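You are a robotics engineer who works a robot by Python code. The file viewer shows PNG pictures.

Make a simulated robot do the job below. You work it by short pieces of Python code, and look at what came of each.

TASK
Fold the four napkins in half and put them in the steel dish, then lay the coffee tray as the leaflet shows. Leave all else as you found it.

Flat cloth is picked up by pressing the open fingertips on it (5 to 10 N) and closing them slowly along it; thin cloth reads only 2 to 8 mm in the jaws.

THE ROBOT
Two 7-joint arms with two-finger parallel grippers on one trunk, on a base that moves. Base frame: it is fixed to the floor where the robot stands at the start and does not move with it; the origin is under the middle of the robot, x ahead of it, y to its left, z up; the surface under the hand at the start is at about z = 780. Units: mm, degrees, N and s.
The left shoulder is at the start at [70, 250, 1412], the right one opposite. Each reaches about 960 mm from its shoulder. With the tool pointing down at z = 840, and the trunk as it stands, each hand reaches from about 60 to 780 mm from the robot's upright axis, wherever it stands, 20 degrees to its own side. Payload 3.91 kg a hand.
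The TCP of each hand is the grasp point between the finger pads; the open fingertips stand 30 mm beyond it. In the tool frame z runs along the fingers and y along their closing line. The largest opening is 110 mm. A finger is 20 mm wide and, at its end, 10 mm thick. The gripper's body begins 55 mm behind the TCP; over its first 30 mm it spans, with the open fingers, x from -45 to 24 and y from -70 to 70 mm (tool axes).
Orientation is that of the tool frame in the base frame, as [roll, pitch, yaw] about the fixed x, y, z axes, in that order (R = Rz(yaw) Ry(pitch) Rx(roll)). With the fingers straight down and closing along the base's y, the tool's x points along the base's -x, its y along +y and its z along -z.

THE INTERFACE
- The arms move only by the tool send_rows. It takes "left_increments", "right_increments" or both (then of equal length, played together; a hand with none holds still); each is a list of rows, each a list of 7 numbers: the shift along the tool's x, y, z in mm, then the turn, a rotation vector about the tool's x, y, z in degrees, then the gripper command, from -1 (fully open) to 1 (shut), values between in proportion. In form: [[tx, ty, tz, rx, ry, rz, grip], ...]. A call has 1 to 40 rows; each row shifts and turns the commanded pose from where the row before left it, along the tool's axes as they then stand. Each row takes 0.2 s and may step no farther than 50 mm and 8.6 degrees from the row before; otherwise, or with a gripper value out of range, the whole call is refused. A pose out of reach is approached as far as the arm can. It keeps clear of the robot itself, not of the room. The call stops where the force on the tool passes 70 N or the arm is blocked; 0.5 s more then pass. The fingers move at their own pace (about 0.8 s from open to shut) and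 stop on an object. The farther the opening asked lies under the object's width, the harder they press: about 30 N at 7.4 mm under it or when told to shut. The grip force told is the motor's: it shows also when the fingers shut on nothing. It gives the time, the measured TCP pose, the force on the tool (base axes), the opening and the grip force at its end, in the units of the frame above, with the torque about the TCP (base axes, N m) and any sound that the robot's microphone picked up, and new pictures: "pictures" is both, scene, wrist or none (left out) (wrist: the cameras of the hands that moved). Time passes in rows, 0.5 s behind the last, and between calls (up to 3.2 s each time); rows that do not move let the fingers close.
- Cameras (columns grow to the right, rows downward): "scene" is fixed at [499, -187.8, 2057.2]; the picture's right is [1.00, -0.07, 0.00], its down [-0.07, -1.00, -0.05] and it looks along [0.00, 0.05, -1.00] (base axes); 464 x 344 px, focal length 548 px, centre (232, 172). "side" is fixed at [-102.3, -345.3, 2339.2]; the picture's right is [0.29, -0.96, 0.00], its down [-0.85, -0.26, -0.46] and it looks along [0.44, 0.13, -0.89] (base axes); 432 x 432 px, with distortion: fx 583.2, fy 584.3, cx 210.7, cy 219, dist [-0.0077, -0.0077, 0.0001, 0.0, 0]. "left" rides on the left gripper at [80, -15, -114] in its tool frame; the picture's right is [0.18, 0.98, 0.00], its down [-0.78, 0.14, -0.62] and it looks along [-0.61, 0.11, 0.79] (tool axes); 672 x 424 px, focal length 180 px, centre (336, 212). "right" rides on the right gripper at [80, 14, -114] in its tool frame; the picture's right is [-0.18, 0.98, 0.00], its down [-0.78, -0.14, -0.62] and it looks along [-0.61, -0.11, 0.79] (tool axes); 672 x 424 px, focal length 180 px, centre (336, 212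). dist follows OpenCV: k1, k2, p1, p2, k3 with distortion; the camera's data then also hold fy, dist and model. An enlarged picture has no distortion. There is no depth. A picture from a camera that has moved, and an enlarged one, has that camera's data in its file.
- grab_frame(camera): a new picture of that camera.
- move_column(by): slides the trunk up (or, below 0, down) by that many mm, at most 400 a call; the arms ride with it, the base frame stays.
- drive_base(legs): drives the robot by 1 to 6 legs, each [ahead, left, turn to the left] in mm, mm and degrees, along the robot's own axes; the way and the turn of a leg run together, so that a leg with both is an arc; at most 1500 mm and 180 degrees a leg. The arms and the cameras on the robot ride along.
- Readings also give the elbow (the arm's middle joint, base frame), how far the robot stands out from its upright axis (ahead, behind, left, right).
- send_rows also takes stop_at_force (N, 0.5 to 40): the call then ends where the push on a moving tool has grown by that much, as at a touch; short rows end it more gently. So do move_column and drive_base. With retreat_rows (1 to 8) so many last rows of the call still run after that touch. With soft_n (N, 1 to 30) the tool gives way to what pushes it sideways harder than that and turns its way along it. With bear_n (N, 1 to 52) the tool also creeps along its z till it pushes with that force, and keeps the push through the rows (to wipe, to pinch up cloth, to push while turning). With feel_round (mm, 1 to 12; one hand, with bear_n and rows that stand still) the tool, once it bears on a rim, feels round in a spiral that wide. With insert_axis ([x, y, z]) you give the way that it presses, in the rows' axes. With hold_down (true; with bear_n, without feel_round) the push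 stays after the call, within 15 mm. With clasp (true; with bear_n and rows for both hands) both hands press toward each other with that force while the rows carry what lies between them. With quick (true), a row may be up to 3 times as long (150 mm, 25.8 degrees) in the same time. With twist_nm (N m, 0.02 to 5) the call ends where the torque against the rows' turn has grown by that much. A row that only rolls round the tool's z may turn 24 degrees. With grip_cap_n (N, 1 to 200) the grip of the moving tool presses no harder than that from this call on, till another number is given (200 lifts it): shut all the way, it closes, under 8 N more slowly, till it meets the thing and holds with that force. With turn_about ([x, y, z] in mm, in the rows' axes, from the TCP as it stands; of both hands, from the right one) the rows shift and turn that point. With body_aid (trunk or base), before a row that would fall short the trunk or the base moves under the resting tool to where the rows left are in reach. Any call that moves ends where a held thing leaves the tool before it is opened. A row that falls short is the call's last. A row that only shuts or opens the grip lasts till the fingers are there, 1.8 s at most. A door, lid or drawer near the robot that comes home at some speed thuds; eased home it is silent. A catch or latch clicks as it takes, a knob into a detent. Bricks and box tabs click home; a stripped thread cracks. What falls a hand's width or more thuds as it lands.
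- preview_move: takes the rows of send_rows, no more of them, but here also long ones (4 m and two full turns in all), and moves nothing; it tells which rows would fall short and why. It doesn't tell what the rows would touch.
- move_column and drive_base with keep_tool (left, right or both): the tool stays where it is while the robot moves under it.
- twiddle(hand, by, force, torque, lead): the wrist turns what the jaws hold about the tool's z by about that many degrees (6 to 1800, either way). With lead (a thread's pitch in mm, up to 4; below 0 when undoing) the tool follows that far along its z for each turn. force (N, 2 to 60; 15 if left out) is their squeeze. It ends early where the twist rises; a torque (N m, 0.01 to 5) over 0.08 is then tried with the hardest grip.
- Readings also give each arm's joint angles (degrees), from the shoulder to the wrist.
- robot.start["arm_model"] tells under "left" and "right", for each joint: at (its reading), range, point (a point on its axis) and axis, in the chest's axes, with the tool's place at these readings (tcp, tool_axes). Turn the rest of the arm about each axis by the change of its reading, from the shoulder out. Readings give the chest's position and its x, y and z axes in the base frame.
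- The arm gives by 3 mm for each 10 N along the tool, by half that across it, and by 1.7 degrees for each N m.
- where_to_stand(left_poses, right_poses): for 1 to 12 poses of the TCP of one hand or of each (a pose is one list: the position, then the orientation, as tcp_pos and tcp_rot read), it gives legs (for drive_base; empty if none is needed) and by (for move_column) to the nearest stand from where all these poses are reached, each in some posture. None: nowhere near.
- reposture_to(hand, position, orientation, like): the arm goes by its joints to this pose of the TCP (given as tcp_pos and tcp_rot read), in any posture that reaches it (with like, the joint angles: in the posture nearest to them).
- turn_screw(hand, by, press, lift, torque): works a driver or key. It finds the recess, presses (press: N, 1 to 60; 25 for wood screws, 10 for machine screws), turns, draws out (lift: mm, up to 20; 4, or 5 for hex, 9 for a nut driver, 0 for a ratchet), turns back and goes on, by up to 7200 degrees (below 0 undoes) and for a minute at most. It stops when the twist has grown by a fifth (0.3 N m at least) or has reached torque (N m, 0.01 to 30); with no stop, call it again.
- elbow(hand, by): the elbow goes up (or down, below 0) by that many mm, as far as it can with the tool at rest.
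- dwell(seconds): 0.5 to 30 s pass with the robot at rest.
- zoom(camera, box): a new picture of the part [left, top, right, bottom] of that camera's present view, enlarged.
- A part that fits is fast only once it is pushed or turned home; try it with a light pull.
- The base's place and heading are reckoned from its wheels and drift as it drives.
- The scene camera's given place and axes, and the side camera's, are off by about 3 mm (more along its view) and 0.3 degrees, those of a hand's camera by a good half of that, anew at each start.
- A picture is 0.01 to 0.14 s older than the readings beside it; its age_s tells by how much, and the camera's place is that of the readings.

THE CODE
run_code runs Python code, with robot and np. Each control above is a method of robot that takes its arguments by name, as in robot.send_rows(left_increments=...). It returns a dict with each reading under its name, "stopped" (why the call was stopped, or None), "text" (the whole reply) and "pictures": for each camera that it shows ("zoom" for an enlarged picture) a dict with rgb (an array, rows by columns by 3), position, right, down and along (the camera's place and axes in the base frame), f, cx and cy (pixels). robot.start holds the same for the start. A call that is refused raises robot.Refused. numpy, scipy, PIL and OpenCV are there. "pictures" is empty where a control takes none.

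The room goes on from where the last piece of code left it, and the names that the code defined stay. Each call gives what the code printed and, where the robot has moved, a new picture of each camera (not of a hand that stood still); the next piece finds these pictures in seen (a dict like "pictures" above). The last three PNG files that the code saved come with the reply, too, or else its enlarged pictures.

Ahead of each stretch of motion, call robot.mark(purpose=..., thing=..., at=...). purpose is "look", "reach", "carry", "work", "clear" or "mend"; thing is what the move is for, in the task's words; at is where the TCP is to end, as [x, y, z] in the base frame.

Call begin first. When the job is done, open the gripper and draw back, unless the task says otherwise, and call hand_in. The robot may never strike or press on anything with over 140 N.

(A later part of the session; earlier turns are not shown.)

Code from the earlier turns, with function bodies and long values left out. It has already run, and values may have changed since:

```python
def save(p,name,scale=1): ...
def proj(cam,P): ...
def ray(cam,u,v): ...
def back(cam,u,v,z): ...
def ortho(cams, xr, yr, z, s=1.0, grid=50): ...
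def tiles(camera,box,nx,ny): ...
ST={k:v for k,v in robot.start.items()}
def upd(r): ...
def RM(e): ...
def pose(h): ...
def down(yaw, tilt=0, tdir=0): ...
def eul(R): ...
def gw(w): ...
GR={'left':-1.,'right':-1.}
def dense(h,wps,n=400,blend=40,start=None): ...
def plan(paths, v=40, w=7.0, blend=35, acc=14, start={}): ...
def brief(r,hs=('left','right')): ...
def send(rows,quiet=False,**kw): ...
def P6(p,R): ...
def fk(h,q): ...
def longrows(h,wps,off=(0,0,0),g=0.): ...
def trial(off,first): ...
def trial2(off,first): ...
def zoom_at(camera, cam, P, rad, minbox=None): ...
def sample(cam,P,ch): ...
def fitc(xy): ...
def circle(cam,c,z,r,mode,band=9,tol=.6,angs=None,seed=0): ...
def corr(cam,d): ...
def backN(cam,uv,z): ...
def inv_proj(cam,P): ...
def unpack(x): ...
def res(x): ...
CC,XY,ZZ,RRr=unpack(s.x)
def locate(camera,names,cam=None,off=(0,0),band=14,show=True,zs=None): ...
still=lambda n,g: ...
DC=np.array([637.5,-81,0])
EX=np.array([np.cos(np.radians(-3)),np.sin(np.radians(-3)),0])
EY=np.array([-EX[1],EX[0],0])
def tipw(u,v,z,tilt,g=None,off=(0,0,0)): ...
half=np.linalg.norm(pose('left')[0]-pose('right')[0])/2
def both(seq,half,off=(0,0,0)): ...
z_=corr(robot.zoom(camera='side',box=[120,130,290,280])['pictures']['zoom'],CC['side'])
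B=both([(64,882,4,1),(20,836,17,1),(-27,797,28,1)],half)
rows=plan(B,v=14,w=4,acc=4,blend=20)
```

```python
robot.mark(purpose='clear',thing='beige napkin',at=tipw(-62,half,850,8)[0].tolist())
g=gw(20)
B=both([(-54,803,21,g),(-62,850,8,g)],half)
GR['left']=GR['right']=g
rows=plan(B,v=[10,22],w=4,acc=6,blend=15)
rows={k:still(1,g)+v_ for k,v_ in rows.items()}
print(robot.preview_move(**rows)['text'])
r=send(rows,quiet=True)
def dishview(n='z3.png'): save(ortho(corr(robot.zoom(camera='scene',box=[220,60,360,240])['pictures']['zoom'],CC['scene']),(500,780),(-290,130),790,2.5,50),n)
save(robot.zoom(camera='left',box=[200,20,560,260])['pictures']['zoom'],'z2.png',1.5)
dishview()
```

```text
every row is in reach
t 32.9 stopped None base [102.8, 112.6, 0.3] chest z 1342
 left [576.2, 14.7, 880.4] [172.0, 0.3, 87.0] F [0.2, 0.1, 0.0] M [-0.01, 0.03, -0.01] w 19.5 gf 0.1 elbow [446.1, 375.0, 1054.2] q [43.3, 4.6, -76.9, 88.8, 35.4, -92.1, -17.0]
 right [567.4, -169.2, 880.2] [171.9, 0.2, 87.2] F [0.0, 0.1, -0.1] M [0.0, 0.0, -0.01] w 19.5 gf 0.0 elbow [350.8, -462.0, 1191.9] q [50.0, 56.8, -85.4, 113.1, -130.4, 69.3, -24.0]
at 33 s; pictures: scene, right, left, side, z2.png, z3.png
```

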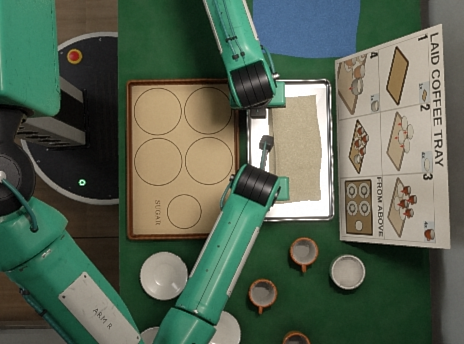

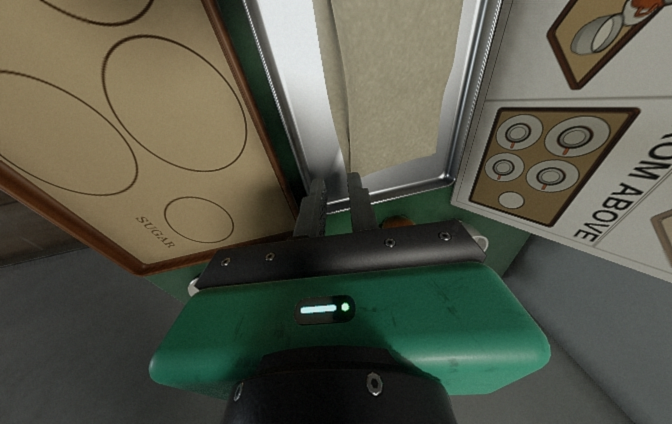

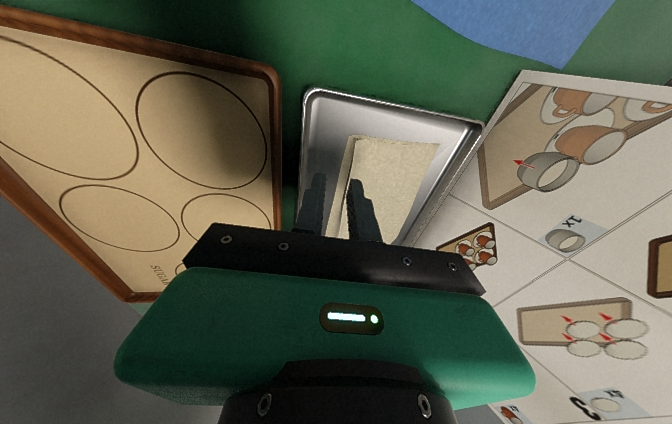

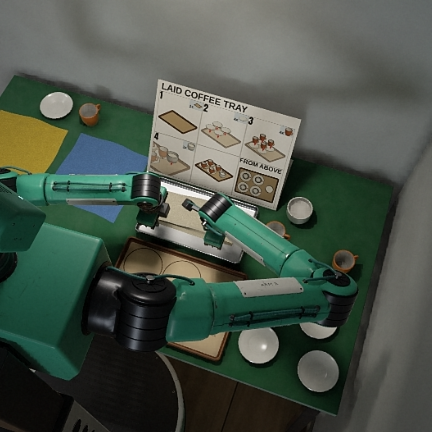

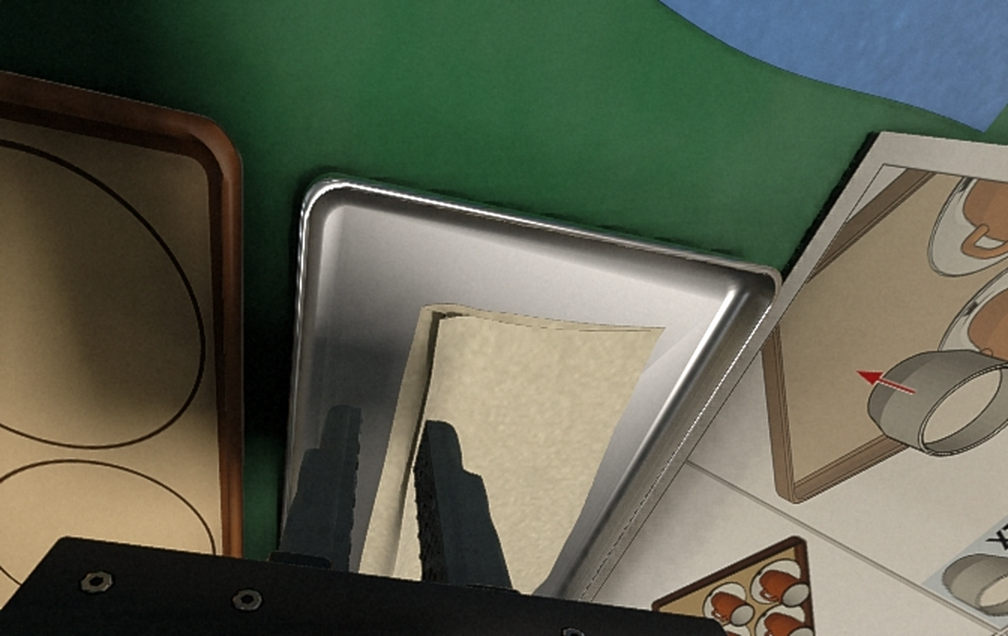

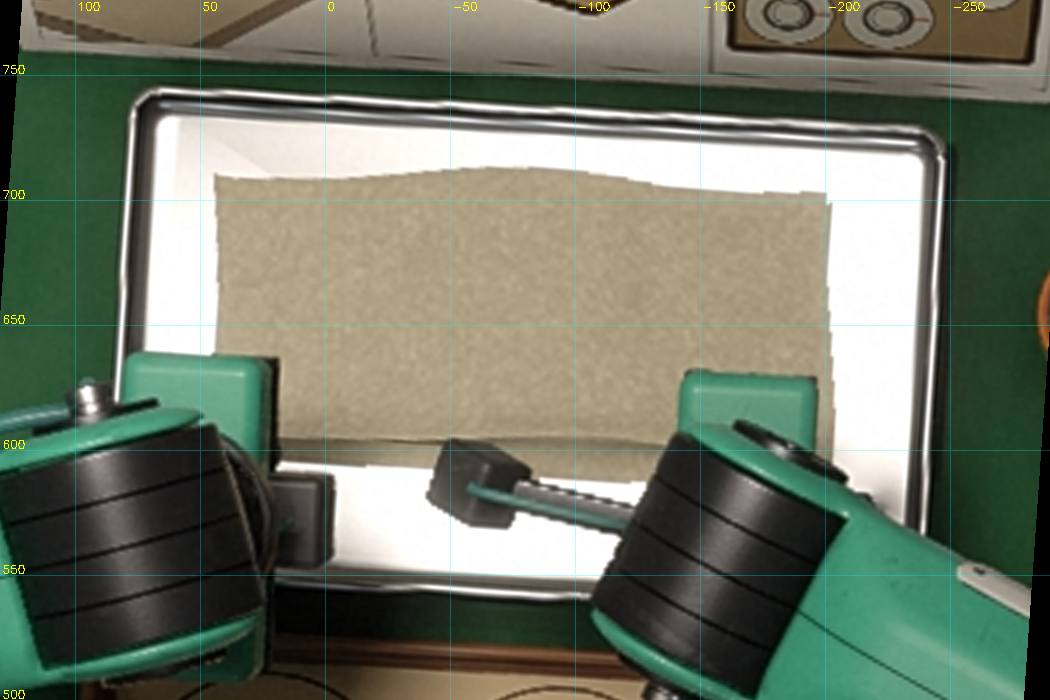

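```python
save(robot.zoom(camera='left',box=[325,120,405,175])['pictures']['zoom'],'z1.png',1.5)
save(robot.zoom(camera='right',box=[290,0,470,200])['pictures']['zoom'],'z2.png',1.5)
save(robot.zoom(camera='side',box=[150,175,225,250])['pictures']['zoom'],'z3.png',2)
```

```text
at 33 s; pictures: z1.png, z2.png, z3.png
```

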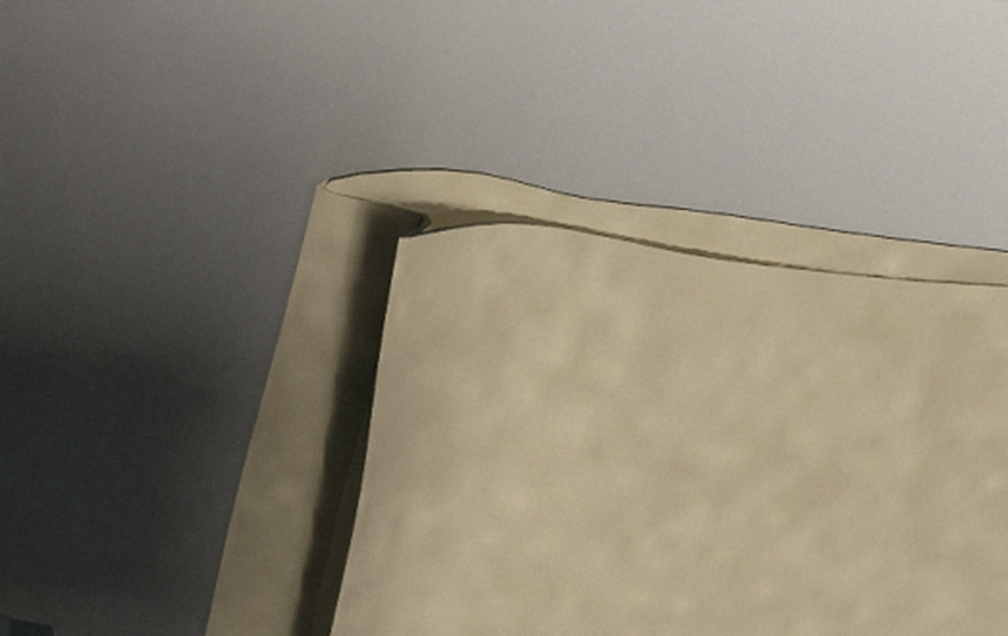

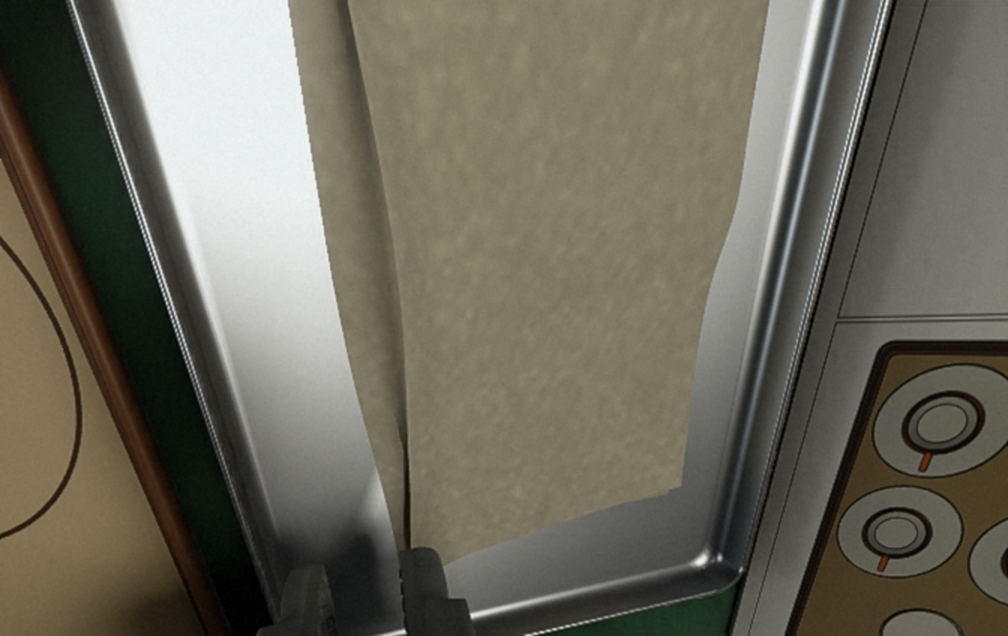

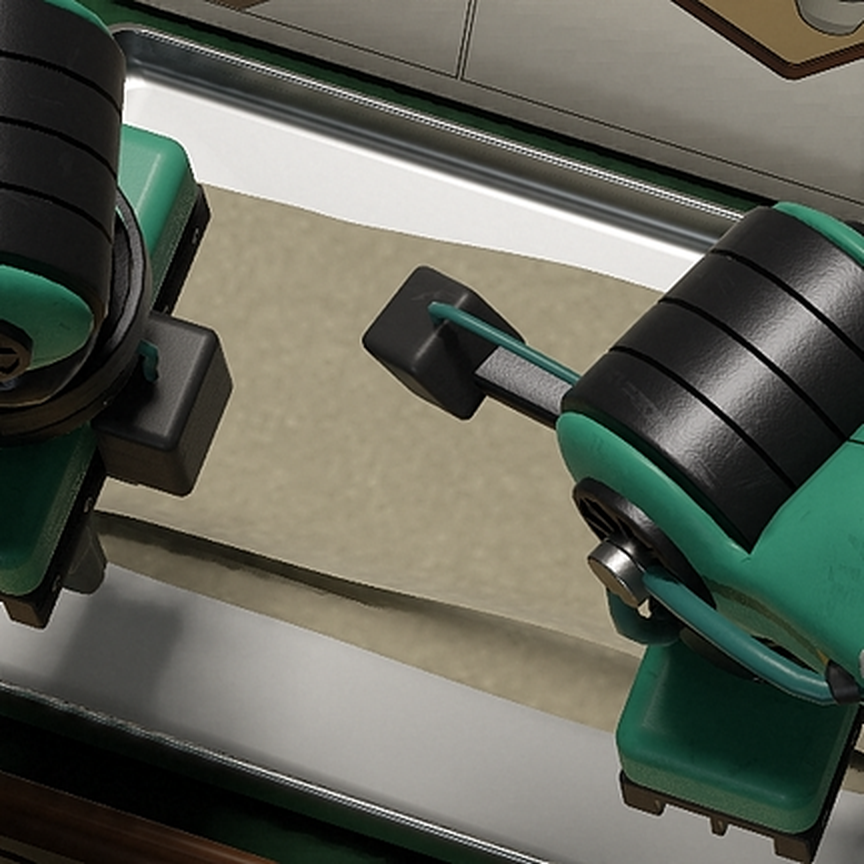

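```python
robot.mark(purpose='reach',thing='blue napkin',at=[712,352,812])
D84=down(84);g=gw(40)
rows=plan({'left':[((665,215,890),down(85),g),((713,352,842),D84,g)],'right':[((648,35,890),down(85),g),((691,171,842),D84,g)]},v=42,blend=80)
print(robot.preview_move(**rows)['text'])
r=send(rows,quiet=True)
def napview(xr,yr,n='o1.png'):
    L1=tiles('left',[0,0,672,300],3,1);R1=tiles('right',[0,0,672,300],3,1)
    save(np.hstack([ortho(c,xr,yr,783,2,50) for c in(L1,R1)]),n)
dishview()
napview((530,870),(90,440))
```

```text
every row is in reach
t 36.5 stopped None base [102.8, 112.6, 0.3] chest z 1342
 left [713.5, 350.5, 841.7] [-179.9, 0.1, 83.8] F [0.0, -0.3, 0.3] M [0.04, 0.01, -0.02] w 39.8 gf 0.0 elbow [419.9, 569.2, 1110.0] q [46.1, 33.8, -66.0, 78.4, 55.8, -79.9, -56.4]
 right [692.7, 169.8, 841.2] [-179.9, 0.1, 83.7] F [0.0, 0.2, -0.1] M [-0.02, 0.0, -0.01] w 39.8 gf 0.1 elbow [505.0, -139.9, 1123.0] q [56.7, 3.2, -85.2, 63.0, -121.4, 77.6, -21.7]
at 37 s; pictures: scene, right, left, side, z3.png, o1.png
```

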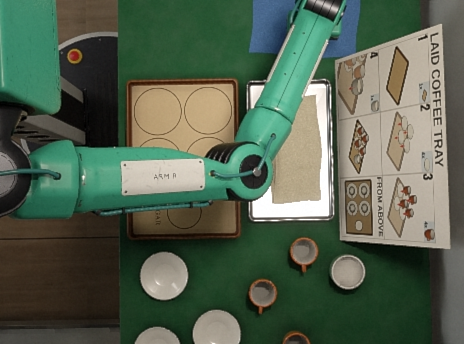

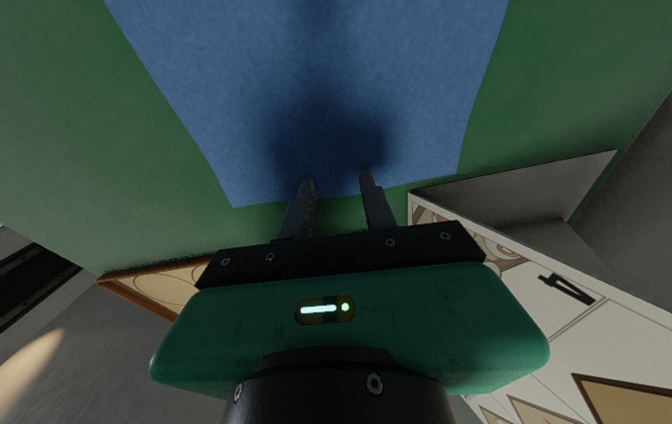

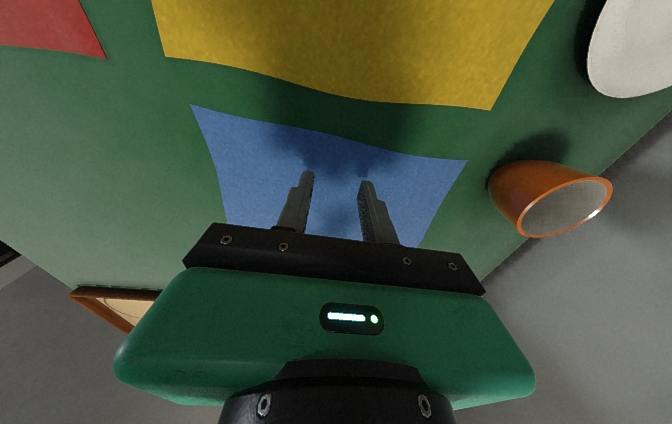

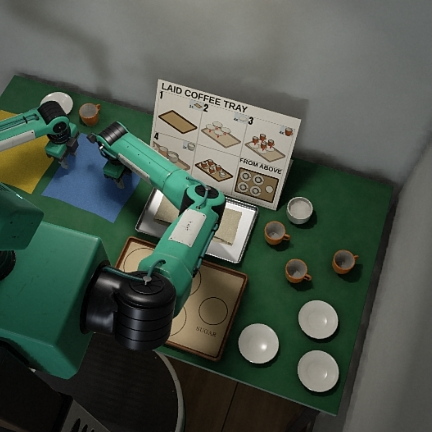

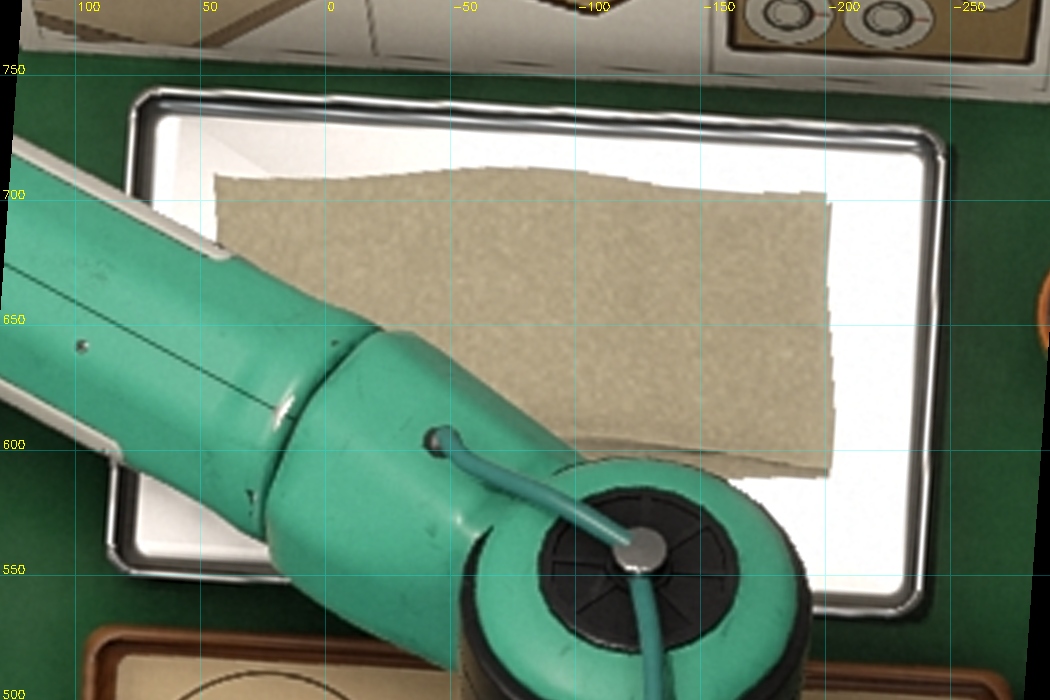

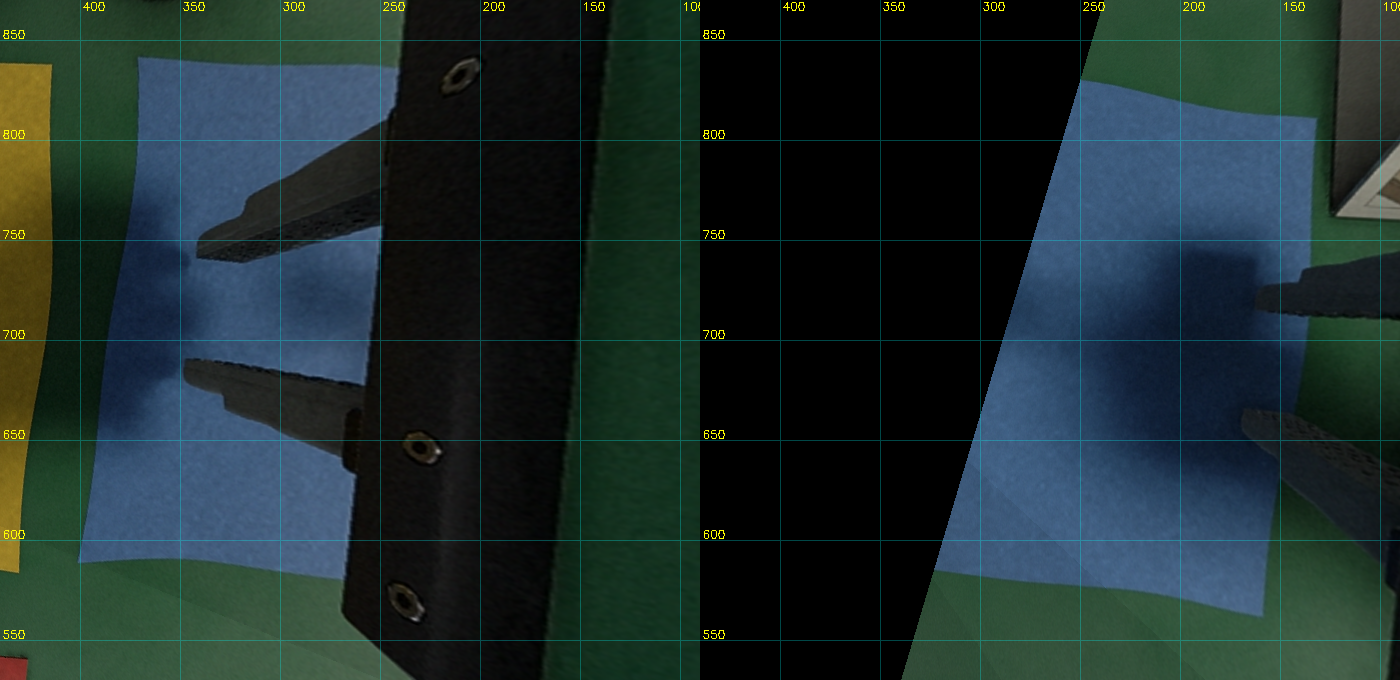

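```python
def pinch(pl,pr,R,thing,w0=40,steps=(33,26,19,12,0)):
    rows=plan({'left':[((*pl,816.5),R)],'right':[((*pr,817),R)]},v=20)
    r=send(rows,quiet=True)
    robot.mark(purpose='work',thing=thing,at=[*map(float,pl),812])
    rr=still(5,gw(w0))+[[0,0,0,0,0,0,gw(w)] for w in steps]
    r=send({'left_increments':rr,'right_increments':rr},bear_n=7,quiet=True)
    save(robot.zoom(camera='left',box=[170,80,510,260])['pictures']['zoom'],'z1.png',1.5)
    save(robot.zoom(camera='right',box=[170,40,510,260])['pictures']['zoom'],'z2.png',1.5)
pinch((715,350),(691.7,170),down(83),'blue napkin')
```

```text
t 37.5 stopped None base [102.8, 112.6, 0.3] chest z 1342
 left [714.5, 350.9, 816.6] [179.7, 0.2, 83.3] F [0.0, 0.1, 0.4] M [0.0, 0.01, 0.0] w 39.8 gf 0.0 elbow [419.1, 561.0, 1101.0] q [44.9, 32.4, -66.5, 75.1, 54.7, -76.9, -58.0]
 right [691.6, 170.0, 816.1] [-179.9, 0.2, 83.2] F [0.2, 0.1, 0.4] M [-0.01, 0.02, 0.01] w 39.8 gf 0.1 elbow [498.8, -130.9, 1114.0] q [55.2, 1.9, -86.0, 59.2, -122.0, 75.1, -22.7]
t 45.7 stopped None base [102.8, 112.6, 0.3] chest z 1341
 left [715.4, 350.0, 812.5] [179.7, 0.1, 83.4] F [-1.0, -0.6, 7.1] M [0.03, 0.02, 0.01] w 2.0 gf 30.1 elbow [419.9, 558.0, 1100.2] q [44.9, 31.9, -66.5, 73.9, 54.6, -76.5, -58.5]
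 right [691.5, 170.5, 812.2] [-179.9, 0.0, 83.1] F [-2.2, 0.1, 7.0] M [-0.06, 0.04, 0.0] w 3.1 gf 4.5 elbow [496.9, -128.0, 1113.0] q [55.0, 1.5, -86.1, 58.2, -122.0, 74.4, -23.1]
at 46 s; pictures: scene, right, left, side, z1.png, z2.png
```

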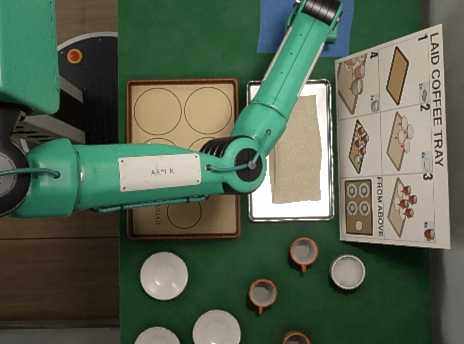

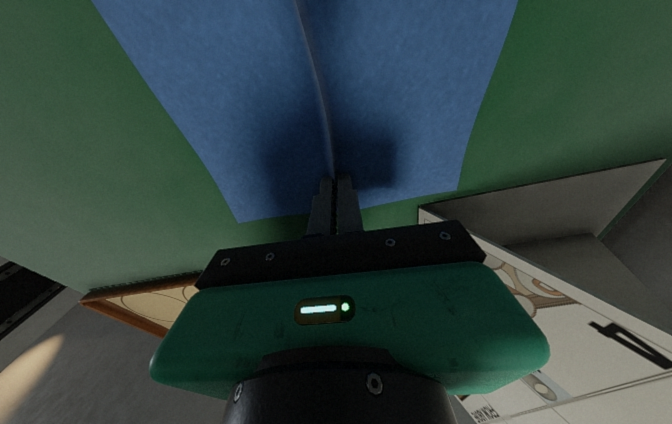

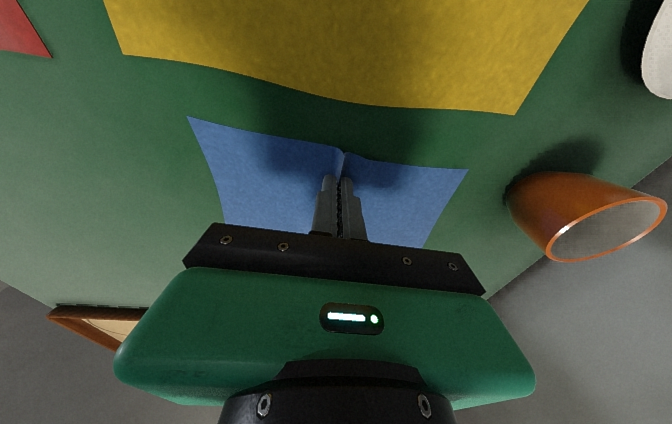

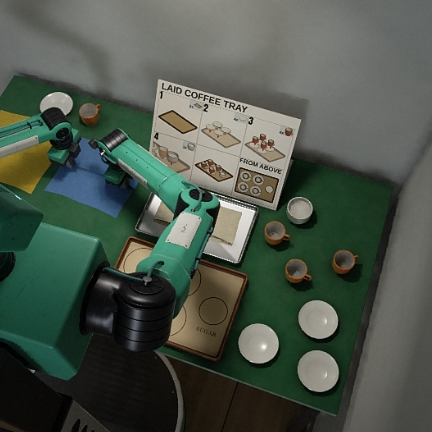

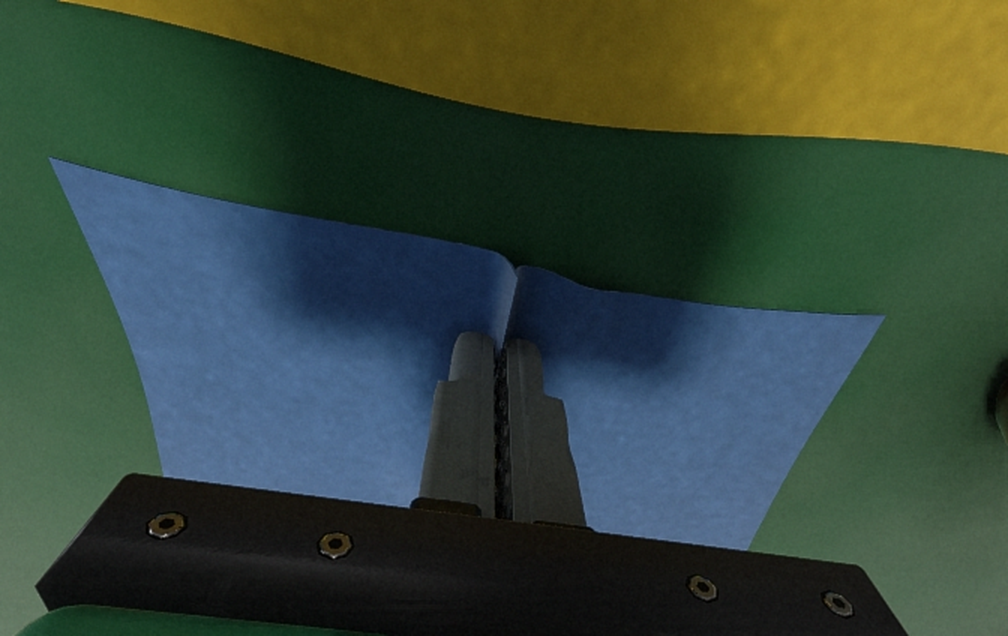

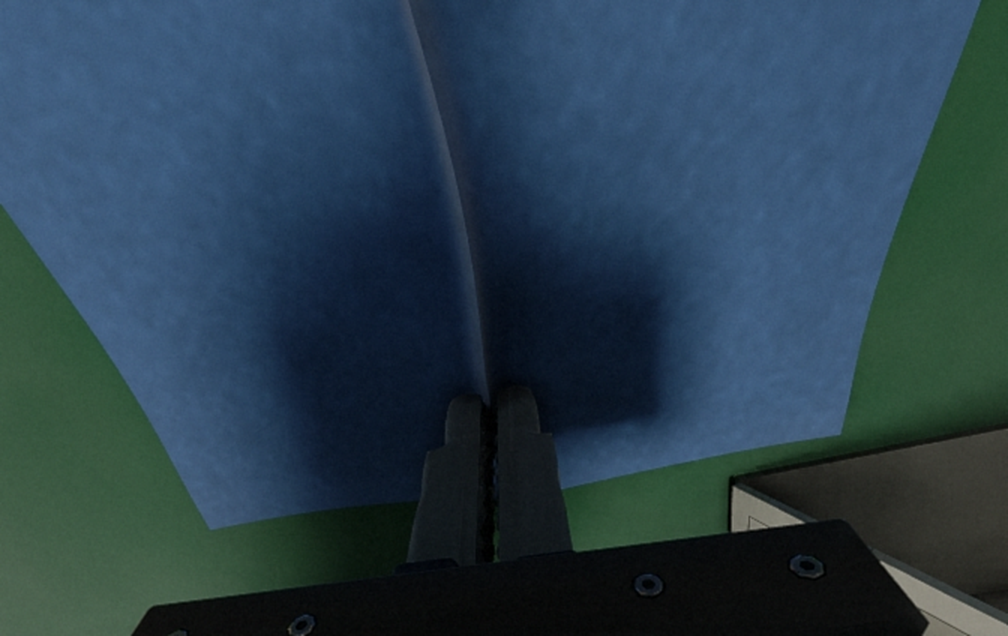

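```python
pl,Rl=pose('left');pr,Rr_=pose('right');half=np.linalg.norm(pl-pr)/2
robot.mark(purpose='work',thing='blue napkin',at=[float(pl[0]),float(pl[1]),965])
rows=plan({'left':[((pl[0],pl[1],965),down(83),1)],'right':[((pr[0],pr[1],965),down(83),1)]},v=25,acc=8)
r=send(rows,quiet=True)
assert 1.2<ST['left_gripper_width'] and 1.2<ST['right_gripper_width']
save(robot.zoom(camera='side',box=[30,110,170,240])['pictures']['zoom'],'z1.png',2)
save(robot.zoom(camera='left',box=[170,20,510,260])['pictures']['zoom'],'z2.png',1.5)
```

```text
t 47.9 stopped None base [102.8, 112.6, 0.3] chest z 1342
 left [716.0, 350.7, 962.3] [-179.9, 0.1, 82.8] F [-0.2, -0.3, 0.1] M [0.03, -0.04, 0.0] w 2.0 gf 30.0 elbow [432.0, 592.9, 1149.0] q [52.3, 37.8, -61.7, 89.7, 60.9, -92.4, -53.3]
 right [692.6, 169.9, 962.1] [-179.9, 0.2, 83.1] F [-0.2, 0.1, -0.1] M [-0.01, -0.03, 0.0] w 2.0 gf 30.0 elbow [531.1, -166.0, 1174.0] q [64.7, 6.9, -81.8, 76.0, -115.7, 88.5, -15.3]
at 49 s; pictures: scene, right, left, side, z1.png, z2.png
```

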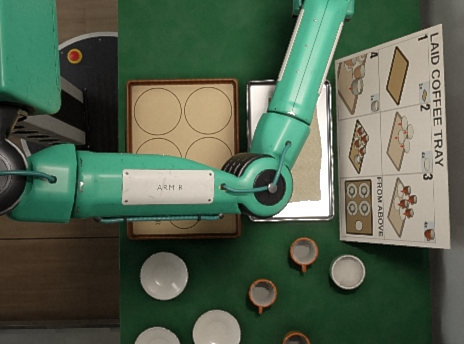

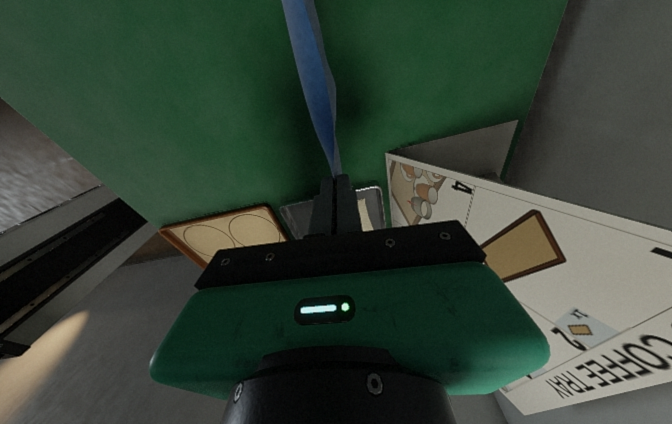

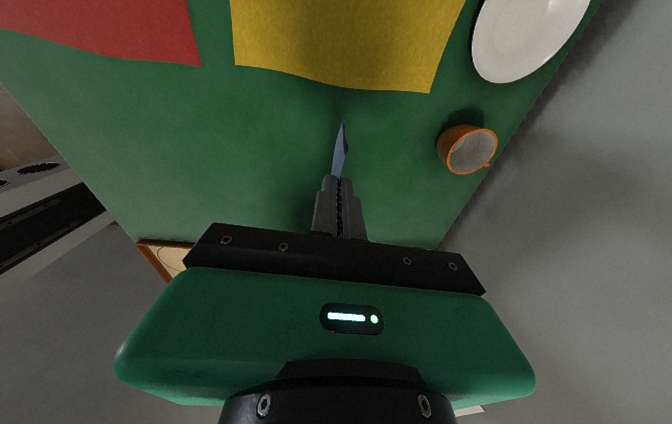

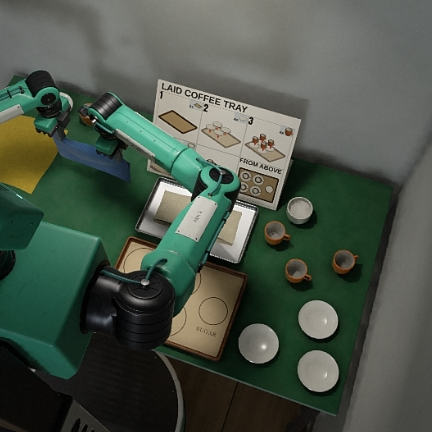

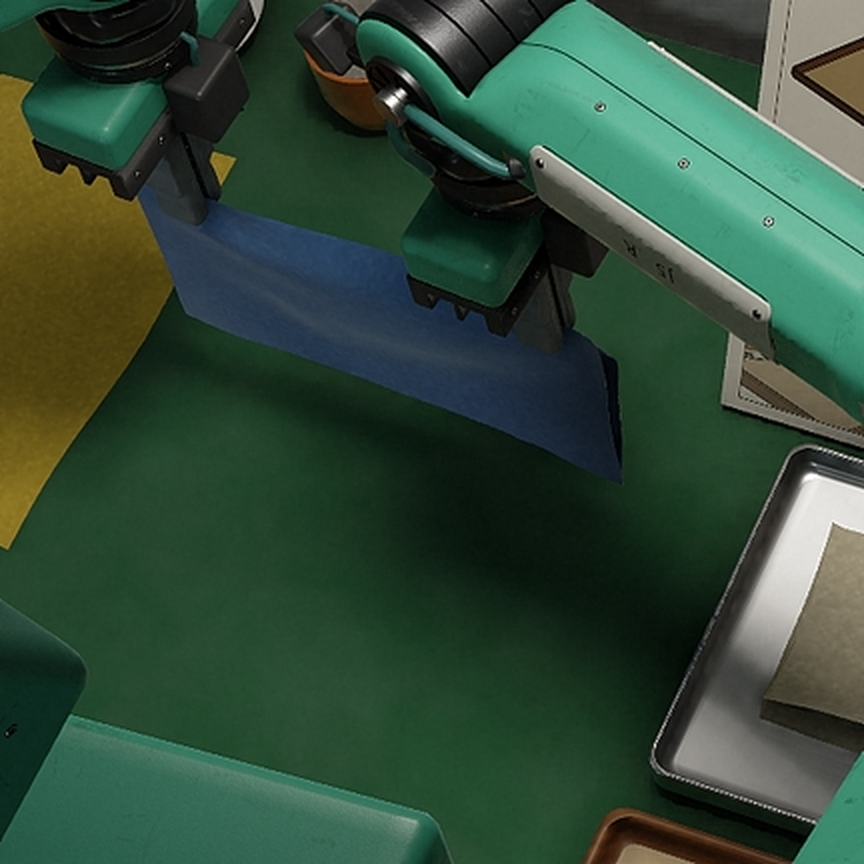

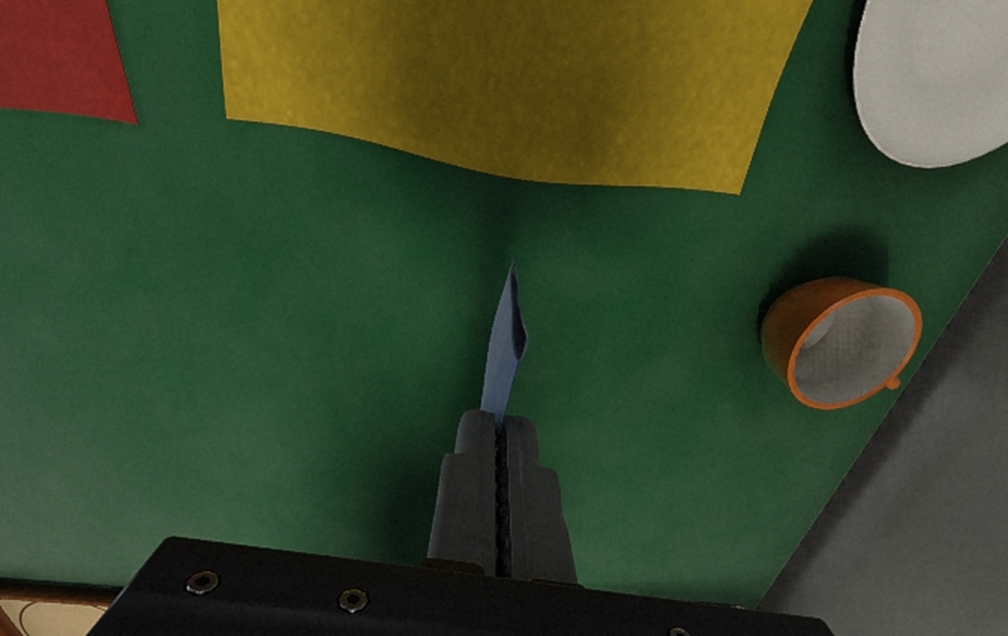

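```python
robot.mark(purpose='carry',thing='blue napkin',at=tipw(-38,half,804,25)[0].tolist())
B=both([(72,932,0,1),(68,899,2,1),(16,848,14,1),(-38,804,25,1)],half)
rows=plan(B,v=[30,10,13,13],w=4,acc=5,blend=16)
pv=robot.preview_move(**rows)['text'];print(len(rows['left_increments']),pv)
assert pv=='every row is in reach'
r=send(rows,quiet=True)
save(robot.zoom(camera='left',box=[200,20,560,260])['pictures']['zoom'],'z2.png',1.5)
dishview()
```

```text
32 every row is in reach
t 56.2 stopped None base [102.8, 112.6, 0.3] chest z 1341
 left [590.9, 12.9, 829.1] [155.2, -0.5, 87.1] F [1.2, 0.3, 0.1] M [-0.06, 0.17, -0.03] w 2.0 gf 29.8 elbow [439.8, 378.0, 1047.0] q [42.6, 5.2, -86.9, 86.0, 18.1, -81.4, -8.6]
 right [580.4, -167.6, 829.6] [154.7, -0.4, 86.5] F [0.1, 0.2, 0.2] M [0.0, 0.04, -0.02] w 2.0 gf 29.7 elbow [324.0, -455.0, 1151.9] q [38.6, 55.2, -83.1, 110.8, -158.2, 59.8, -12.5]
at 56 s; pictures: scene, right, left, side, z2.png, z3.png
```

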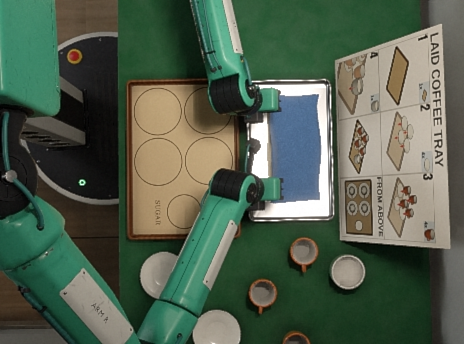

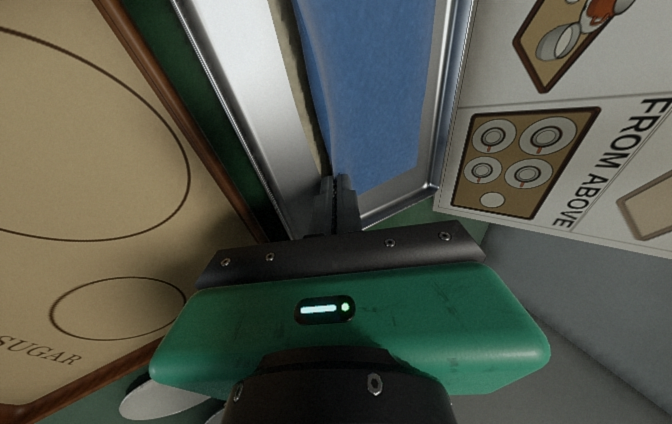

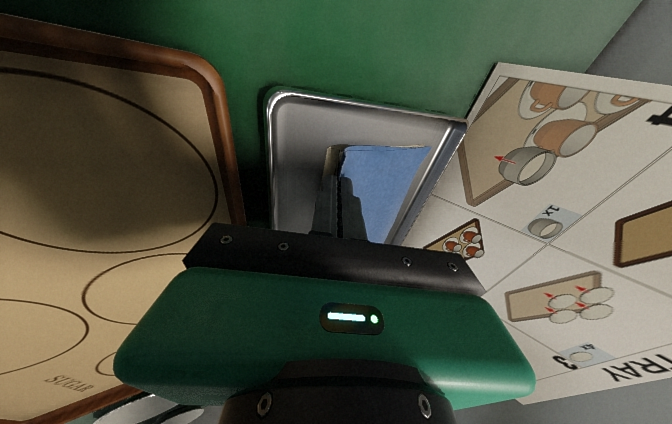

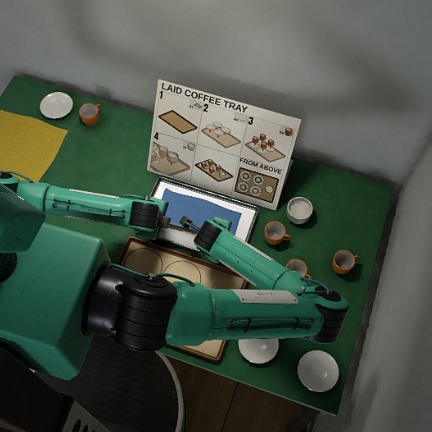

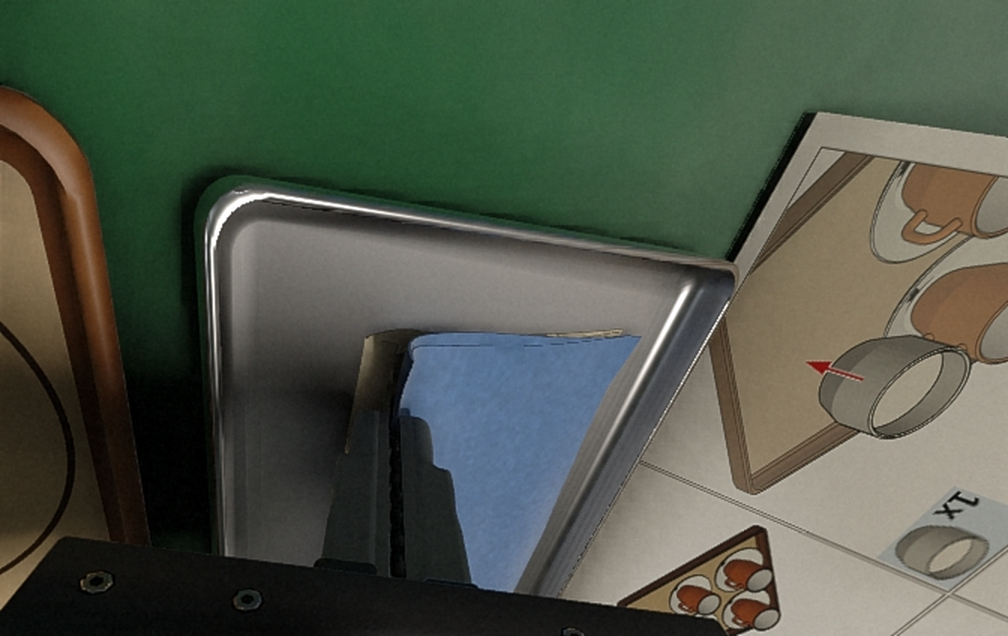

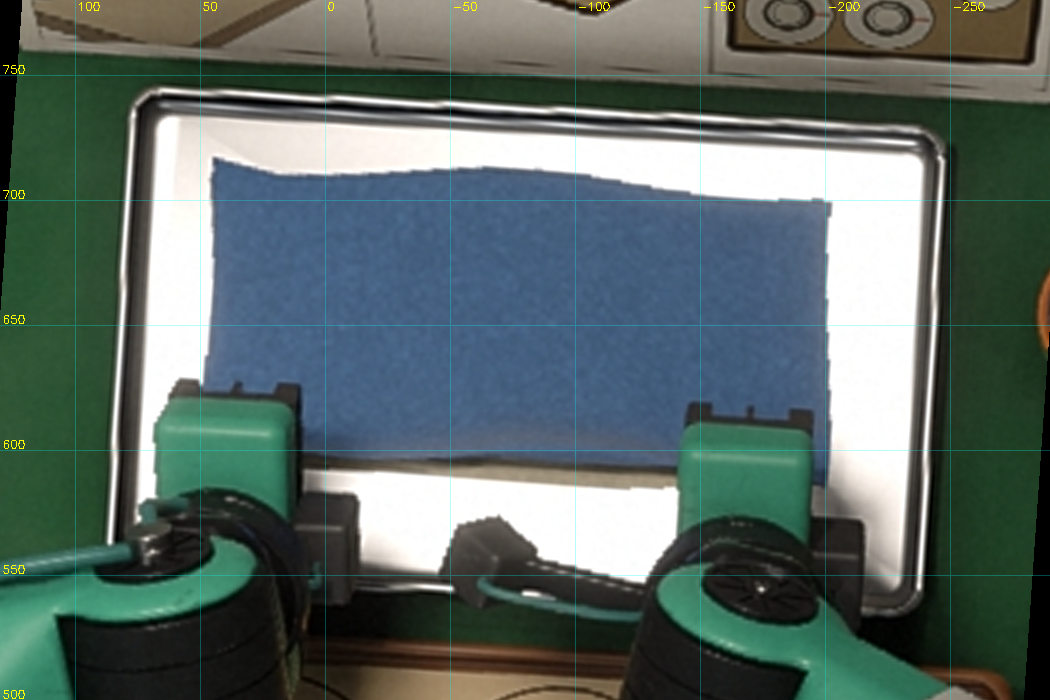

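```python
def release(z0,nxt,thing):
    g=gw(20);GR['left']=GR['right']=g
    robot.mark(purpose='clear',thing=thing,at=tipw(-66,half,850,8)[0].tolist())
    B=both([(-59,z0+5,18,g),(-66,850,8,g)],half,OFF)
    rows=plan(B,v=[10,22],w=4,acc=6,blend=15)
    rows={k:still(1,g)+v_ for k,v_ in rows.items()}
    pv=robot.preview_move(**rows)['text'];print(pv);assert pv=='every row is in reach'
    return send(rows,quiet=True)
OFF=(0,0,0)
r=release(804,None,'blue napkin')
robot.mark(purpose='reach',thing='red napkin',at=[432,659,812])
D85=down(85);g=gw(40)
rows=plan({'left':[((500,210,888),D85,g),((432,391,850),D85,g)],'right':[((488,29,888),D85,g),((417,210,850),D85,g)]},v=42,blend=80)
pv=robot.preview_move(**rows)['text'];print(pv);assert pv=='every row is in reach'
r=send(rows,quiet=True)
dishview()
gam=lambda p,g=.6:np.clip((p['rgb']/255.)**g*255,0,255).astype(np.uint8)
zl=robot.zoom(camera='left',box=[0,0,260,200])['pictures']['zoom'];save(gam(zl),'z1.png',1.5)
zs=robot.zoom(camera='side',box=[260,370,360,432])['pictures']['zoom'];save(gam(zs),'z2.png',2)
```

```text
every row is in reach
t 58.4 stopped None base [102.8, 112.6, 0.3] chest z 1342
 left [571.4, 12.5, 879.2] [171.9, 0.2, 86.8] F [0.2, 0.2, 0.2] M [-0.03, 0.02, -0.01] w 19.9 gf 0.1 elbow [454.9, 377.0, 1061.9] q [45.2, 4.9, -79.8, 89.2, 37.3, -90.9, -14.8]
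 right [562.2, -167.7, 879.9] [171.9, 0.1, 87.1] F [0.0, 0.1, -0.2] M [-0.02, -0.01, -0.01] w 19.9 gf 0.0 elbow [341.9, -462.0, 1181.9] q [46.6, 56.9, -81.8, 113.9, -131.5, 70.7, -24.5]
every row is in reach
t 62.2 stopped None base [102.8, 112.6, 0.3] chest z 1342
 left [431.7, 392.1, 850.4] [179.8, 0.2, 85.3] F [-0.1, -0.2, 0.5] M [0.03, -0.01, 0.0] w 39.8 gf 0.0 elbow [273.0, 704.9, 1164.1] q [29.4, 61.7, -76.4, 123.9, 43.2, -72.8, -28.7]
 right [416.7, 209.3, 849.4] [-179.9, 0.1, 85.3] F [-0.2, -0.1, 0.3] M [0.02, -0.03, 0.0] w 39.8 gf 0.0 elbow [427.1, -162.1, 1037.1] q [40.4, 6.3, -91.1, 101.2, -139.7, 93.0, 8.7]
at 62 s; pictures: scene, right, left, side, z3.png, z1.png, z2.png
```

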